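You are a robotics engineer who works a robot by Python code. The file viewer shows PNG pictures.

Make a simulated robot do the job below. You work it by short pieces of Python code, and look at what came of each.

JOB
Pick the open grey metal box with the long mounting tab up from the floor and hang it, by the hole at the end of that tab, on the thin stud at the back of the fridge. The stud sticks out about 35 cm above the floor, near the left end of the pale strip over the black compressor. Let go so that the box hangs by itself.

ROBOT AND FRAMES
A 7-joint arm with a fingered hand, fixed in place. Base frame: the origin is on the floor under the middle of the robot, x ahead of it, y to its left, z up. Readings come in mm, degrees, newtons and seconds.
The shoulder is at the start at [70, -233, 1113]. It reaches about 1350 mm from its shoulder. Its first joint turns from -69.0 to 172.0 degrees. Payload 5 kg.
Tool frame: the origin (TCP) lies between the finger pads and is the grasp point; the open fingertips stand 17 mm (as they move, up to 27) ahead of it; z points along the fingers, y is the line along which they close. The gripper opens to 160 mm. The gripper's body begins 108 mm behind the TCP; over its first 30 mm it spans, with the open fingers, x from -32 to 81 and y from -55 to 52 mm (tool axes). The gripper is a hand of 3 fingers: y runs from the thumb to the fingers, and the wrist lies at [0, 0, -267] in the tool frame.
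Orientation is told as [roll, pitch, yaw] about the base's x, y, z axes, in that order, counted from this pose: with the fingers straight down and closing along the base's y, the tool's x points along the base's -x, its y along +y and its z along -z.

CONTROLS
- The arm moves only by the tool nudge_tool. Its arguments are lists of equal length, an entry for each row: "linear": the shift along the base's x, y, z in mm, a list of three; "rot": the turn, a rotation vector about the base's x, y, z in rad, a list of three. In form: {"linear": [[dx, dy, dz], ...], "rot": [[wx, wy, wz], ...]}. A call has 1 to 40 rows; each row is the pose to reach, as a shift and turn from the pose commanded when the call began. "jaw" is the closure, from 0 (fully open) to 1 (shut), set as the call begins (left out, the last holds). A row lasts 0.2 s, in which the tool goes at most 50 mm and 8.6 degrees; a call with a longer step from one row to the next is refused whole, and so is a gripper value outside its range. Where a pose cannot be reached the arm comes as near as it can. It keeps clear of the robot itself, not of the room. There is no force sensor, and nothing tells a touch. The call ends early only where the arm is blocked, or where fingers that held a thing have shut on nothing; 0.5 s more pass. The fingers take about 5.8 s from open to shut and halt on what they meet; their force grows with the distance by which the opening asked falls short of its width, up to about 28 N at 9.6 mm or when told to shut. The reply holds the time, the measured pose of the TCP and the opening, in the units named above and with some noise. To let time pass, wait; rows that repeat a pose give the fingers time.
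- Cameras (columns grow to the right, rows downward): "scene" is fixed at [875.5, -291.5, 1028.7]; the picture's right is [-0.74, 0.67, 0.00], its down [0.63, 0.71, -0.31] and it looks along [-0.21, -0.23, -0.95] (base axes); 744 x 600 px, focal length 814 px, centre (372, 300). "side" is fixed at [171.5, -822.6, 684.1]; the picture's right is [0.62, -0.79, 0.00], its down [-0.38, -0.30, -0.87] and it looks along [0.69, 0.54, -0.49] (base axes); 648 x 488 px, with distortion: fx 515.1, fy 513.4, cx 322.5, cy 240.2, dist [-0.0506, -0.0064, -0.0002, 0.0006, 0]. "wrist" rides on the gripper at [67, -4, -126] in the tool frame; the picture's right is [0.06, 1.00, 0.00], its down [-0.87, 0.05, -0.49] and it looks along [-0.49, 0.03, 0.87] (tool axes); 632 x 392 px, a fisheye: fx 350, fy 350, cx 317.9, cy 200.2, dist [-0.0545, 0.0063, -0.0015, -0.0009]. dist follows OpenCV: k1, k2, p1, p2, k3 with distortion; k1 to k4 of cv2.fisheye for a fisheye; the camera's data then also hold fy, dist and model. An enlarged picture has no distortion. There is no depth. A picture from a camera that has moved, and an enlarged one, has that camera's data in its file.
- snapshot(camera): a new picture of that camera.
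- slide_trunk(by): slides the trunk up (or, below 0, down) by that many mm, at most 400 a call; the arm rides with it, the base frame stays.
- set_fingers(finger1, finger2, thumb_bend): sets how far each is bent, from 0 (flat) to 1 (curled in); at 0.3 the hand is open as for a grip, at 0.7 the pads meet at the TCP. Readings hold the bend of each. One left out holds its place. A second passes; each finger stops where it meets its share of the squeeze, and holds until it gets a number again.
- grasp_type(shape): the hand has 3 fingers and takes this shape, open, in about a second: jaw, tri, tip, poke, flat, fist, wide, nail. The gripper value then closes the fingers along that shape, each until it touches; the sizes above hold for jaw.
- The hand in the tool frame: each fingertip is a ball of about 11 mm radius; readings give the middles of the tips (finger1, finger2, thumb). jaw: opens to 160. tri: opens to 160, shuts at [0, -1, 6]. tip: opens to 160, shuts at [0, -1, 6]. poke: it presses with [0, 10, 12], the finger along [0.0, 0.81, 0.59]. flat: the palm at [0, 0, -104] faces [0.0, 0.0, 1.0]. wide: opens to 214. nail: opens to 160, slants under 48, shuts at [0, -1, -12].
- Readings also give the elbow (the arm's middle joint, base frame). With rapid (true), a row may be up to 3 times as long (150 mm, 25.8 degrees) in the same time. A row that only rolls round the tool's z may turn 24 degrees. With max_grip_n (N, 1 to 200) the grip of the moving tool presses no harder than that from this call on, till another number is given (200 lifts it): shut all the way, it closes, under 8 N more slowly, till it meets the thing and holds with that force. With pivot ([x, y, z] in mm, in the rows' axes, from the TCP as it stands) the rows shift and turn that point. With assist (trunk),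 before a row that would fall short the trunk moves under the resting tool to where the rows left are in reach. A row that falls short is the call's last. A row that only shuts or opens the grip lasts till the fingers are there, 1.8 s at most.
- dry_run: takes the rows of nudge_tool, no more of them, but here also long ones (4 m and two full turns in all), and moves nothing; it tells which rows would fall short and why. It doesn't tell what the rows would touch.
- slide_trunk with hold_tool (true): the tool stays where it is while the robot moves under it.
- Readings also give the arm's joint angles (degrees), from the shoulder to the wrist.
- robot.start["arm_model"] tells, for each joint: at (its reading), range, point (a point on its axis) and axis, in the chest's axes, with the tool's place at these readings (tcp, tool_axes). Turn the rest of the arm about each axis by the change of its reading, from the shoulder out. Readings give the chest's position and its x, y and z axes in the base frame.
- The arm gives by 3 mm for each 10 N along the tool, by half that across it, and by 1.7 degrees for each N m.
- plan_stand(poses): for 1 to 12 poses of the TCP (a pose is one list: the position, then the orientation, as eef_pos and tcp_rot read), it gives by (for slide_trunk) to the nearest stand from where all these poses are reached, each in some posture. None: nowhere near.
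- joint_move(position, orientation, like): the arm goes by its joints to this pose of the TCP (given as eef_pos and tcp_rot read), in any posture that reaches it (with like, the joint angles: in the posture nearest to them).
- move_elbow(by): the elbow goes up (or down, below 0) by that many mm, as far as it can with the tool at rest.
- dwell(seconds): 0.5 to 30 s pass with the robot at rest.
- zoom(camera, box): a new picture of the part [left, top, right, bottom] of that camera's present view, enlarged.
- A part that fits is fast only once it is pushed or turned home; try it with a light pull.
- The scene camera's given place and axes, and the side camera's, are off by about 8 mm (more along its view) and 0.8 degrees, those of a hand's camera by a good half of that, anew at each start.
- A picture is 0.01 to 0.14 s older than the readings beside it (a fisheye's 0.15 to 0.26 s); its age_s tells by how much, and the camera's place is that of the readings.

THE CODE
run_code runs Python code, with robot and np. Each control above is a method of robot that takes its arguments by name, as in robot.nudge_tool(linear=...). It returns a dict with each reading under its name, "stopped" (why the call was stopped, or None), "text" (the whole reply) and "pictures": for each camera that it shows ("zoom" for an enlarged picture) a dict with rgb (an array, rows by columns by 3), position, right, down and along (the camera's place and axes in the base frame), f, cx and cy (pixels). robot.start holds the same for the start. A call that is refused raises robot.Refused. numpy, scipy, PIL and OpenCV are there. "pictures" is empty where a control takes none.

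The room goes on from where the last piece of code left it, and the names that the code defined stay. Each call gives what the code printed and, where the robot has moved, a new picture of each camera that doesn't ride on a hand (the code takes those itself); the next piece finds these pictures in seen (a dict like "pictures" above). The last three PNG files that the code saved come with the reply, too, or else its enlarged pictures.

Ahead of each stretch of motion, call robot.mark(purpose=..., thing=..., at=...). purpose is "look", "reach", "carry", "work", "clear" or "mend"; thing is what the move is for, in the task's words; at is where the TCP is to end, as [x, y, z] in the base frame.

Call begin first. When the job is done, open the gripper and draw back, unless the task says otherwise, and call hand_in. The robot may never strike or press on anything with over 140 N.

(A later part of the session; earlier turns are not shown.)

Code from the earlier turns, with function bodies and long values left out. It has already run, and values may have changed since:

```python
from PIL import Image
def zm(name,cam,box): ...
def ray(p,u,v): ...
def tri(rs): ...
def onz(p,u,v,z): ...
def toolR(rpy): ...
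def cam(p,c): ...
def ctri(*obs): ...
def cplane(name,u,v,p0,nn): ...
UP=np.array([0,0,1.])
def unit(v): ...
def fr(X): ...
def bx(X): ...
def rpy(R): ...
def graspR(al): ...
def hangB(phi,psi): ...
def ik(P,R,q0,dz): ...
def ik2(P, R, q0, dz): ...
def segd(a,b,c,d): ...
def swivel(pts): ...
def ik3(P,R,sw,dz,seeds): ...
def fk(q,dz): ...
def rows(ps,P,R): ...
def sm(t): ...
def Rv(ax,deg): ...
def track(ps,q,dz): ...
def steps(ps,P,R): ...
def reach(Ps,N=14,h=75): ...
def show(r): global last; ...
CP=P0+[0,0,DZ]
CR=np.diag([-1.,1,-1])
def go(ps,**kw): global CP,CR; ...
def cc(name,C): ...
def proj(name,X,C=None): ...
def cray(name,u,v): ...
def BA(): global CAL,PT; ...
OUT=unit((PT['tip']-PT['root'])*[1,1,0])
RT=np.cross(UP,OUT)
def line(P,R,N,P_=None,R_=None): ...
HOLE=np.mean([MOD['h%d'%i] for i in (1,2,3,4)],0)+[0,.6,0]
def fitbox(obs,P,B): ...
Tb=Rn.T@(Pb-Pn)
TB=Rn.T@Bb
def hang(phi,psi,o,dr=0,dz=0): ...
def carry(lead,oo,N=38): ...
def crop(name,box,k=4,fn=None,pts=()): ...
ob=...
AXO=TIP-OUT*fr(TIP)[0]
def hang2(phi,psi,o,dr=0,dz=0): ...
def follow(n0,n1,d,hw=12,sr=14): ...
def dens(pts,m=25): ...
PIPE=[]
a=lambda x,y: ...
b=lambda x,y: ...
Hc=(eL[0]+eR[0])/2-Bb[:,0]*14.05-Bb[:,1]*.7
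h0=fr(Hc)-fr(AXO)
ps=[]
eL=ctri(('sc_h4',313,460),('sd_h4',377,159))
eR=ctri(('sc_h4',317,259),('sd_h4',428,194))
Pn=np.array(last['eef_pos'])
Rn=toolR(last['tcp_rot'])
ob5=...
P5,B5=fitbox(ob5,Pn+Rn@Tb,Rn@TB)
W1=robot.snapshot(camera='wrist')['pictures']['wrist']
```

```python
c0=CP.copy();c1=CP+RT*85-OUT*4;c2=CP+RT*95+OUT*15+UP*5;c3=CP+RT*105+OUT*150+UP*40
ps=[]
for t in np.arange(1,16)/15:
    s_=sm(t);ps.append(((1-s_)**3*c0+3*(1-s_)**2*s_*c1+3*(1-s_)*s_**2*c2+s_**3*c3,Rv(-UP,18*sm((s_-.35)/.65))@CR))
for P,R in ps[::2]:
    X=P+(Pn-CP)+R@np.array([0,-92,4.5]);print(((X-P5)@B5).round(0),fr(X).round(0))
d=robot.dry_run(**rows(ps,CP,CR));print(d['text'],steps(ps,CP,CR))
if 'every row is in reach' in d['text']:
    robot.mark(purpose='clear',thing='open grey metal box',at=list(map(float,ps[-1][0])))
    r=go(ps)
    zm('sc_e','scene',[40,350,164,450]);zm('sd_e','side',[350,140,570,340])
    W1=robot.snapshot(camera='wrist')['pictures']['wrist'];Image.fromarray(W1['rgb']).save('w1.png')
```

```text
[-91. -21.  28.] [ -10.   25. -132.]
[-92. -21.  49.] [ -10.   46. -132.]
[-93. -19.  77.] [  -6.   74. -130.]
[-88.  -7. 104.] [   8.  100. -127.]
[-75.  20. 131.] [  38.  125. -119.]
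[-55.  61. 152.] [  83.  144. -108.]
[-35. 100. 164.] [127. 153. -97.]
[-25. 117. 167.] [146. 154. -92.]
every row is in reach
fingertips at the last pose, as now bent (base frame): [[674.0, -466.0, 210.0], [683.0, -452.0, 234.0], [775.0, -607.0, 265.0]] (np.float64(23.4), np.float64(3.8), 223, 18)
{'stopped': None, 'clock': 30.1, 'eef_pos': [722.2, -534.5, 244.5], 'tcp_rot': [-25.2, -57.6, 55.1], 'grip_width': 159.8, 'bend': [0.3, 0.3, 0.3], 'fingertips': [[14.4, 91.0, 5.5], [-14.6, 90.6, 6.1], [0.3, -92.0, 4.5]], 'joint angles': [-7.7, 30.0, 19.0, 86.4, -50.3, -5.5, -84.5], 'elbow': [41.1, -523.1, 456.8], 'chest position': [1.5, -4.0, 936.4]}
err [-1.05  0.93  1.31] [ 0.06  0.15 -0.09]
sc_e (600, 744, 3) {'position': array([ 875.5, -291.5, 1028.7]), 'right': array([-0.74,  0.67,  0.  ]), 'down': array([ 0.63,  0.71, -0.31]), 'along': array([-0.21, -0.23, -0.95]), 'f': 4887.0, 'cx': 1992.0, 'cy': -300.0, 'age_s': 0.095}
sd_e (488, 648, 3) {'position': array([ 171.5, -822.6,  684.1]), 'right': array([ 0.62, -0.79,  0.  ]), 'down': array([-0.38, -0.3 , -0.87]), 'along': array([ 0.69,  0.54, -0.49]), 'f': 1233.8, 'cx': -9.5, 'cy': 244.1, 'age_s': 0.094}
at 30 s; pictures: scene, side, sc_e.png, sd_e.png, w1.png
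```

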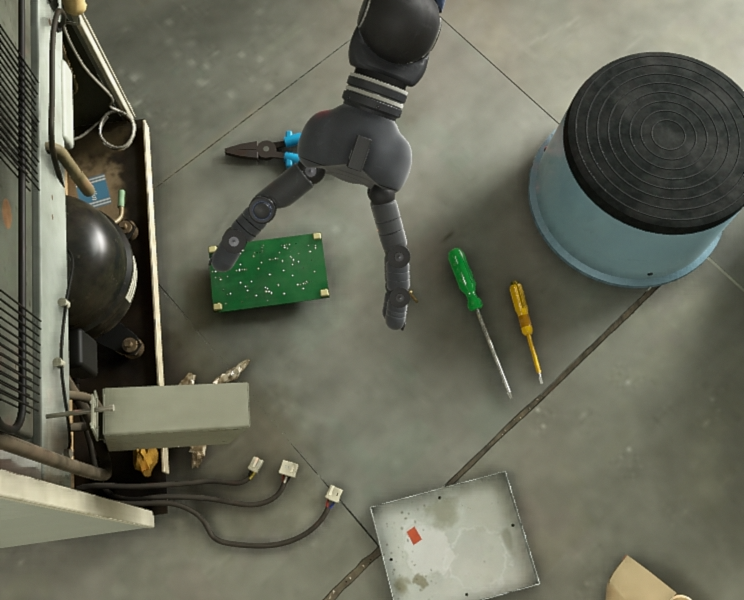

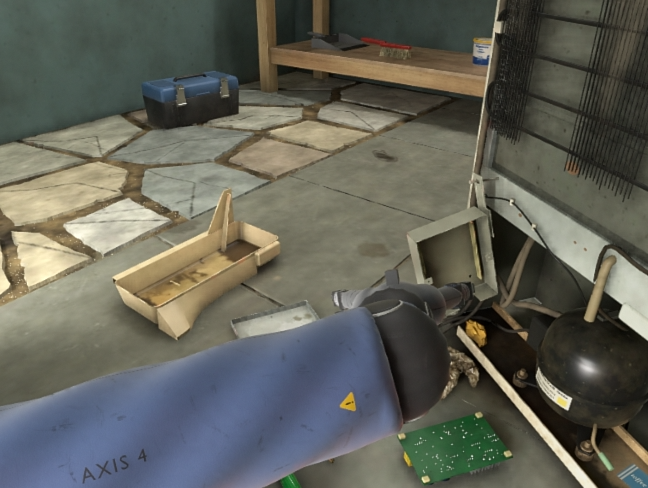

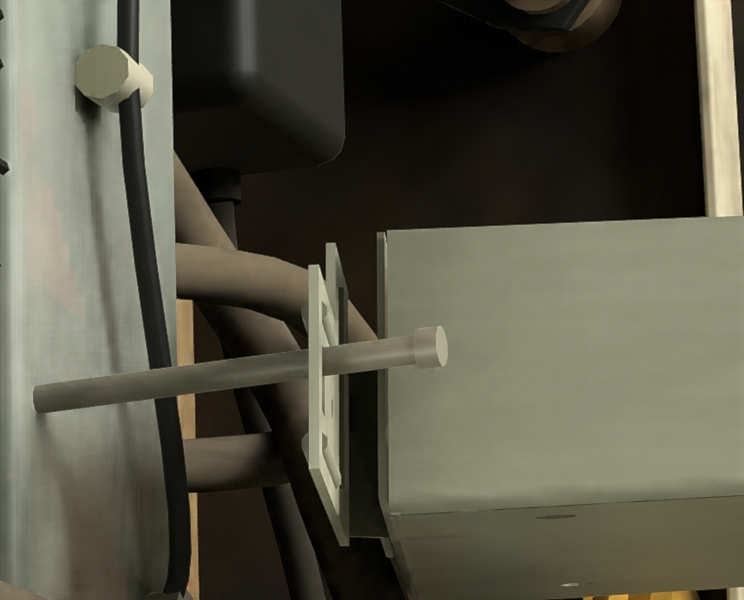

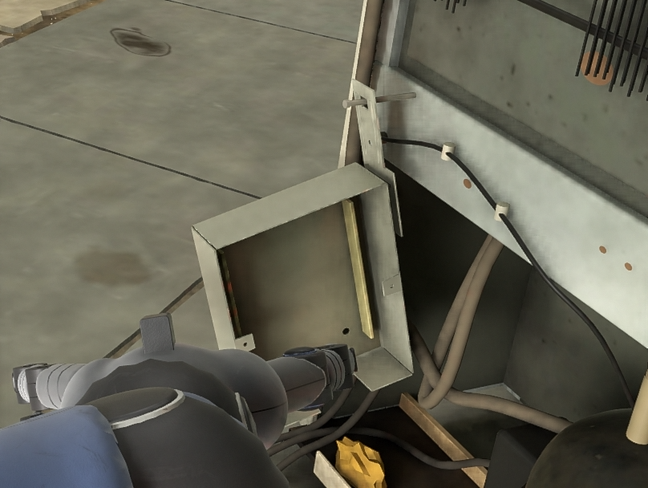

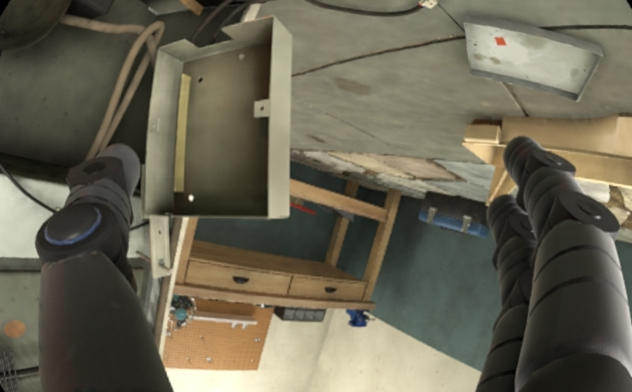

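Request:
hand_in()

```text
Handed in.
```

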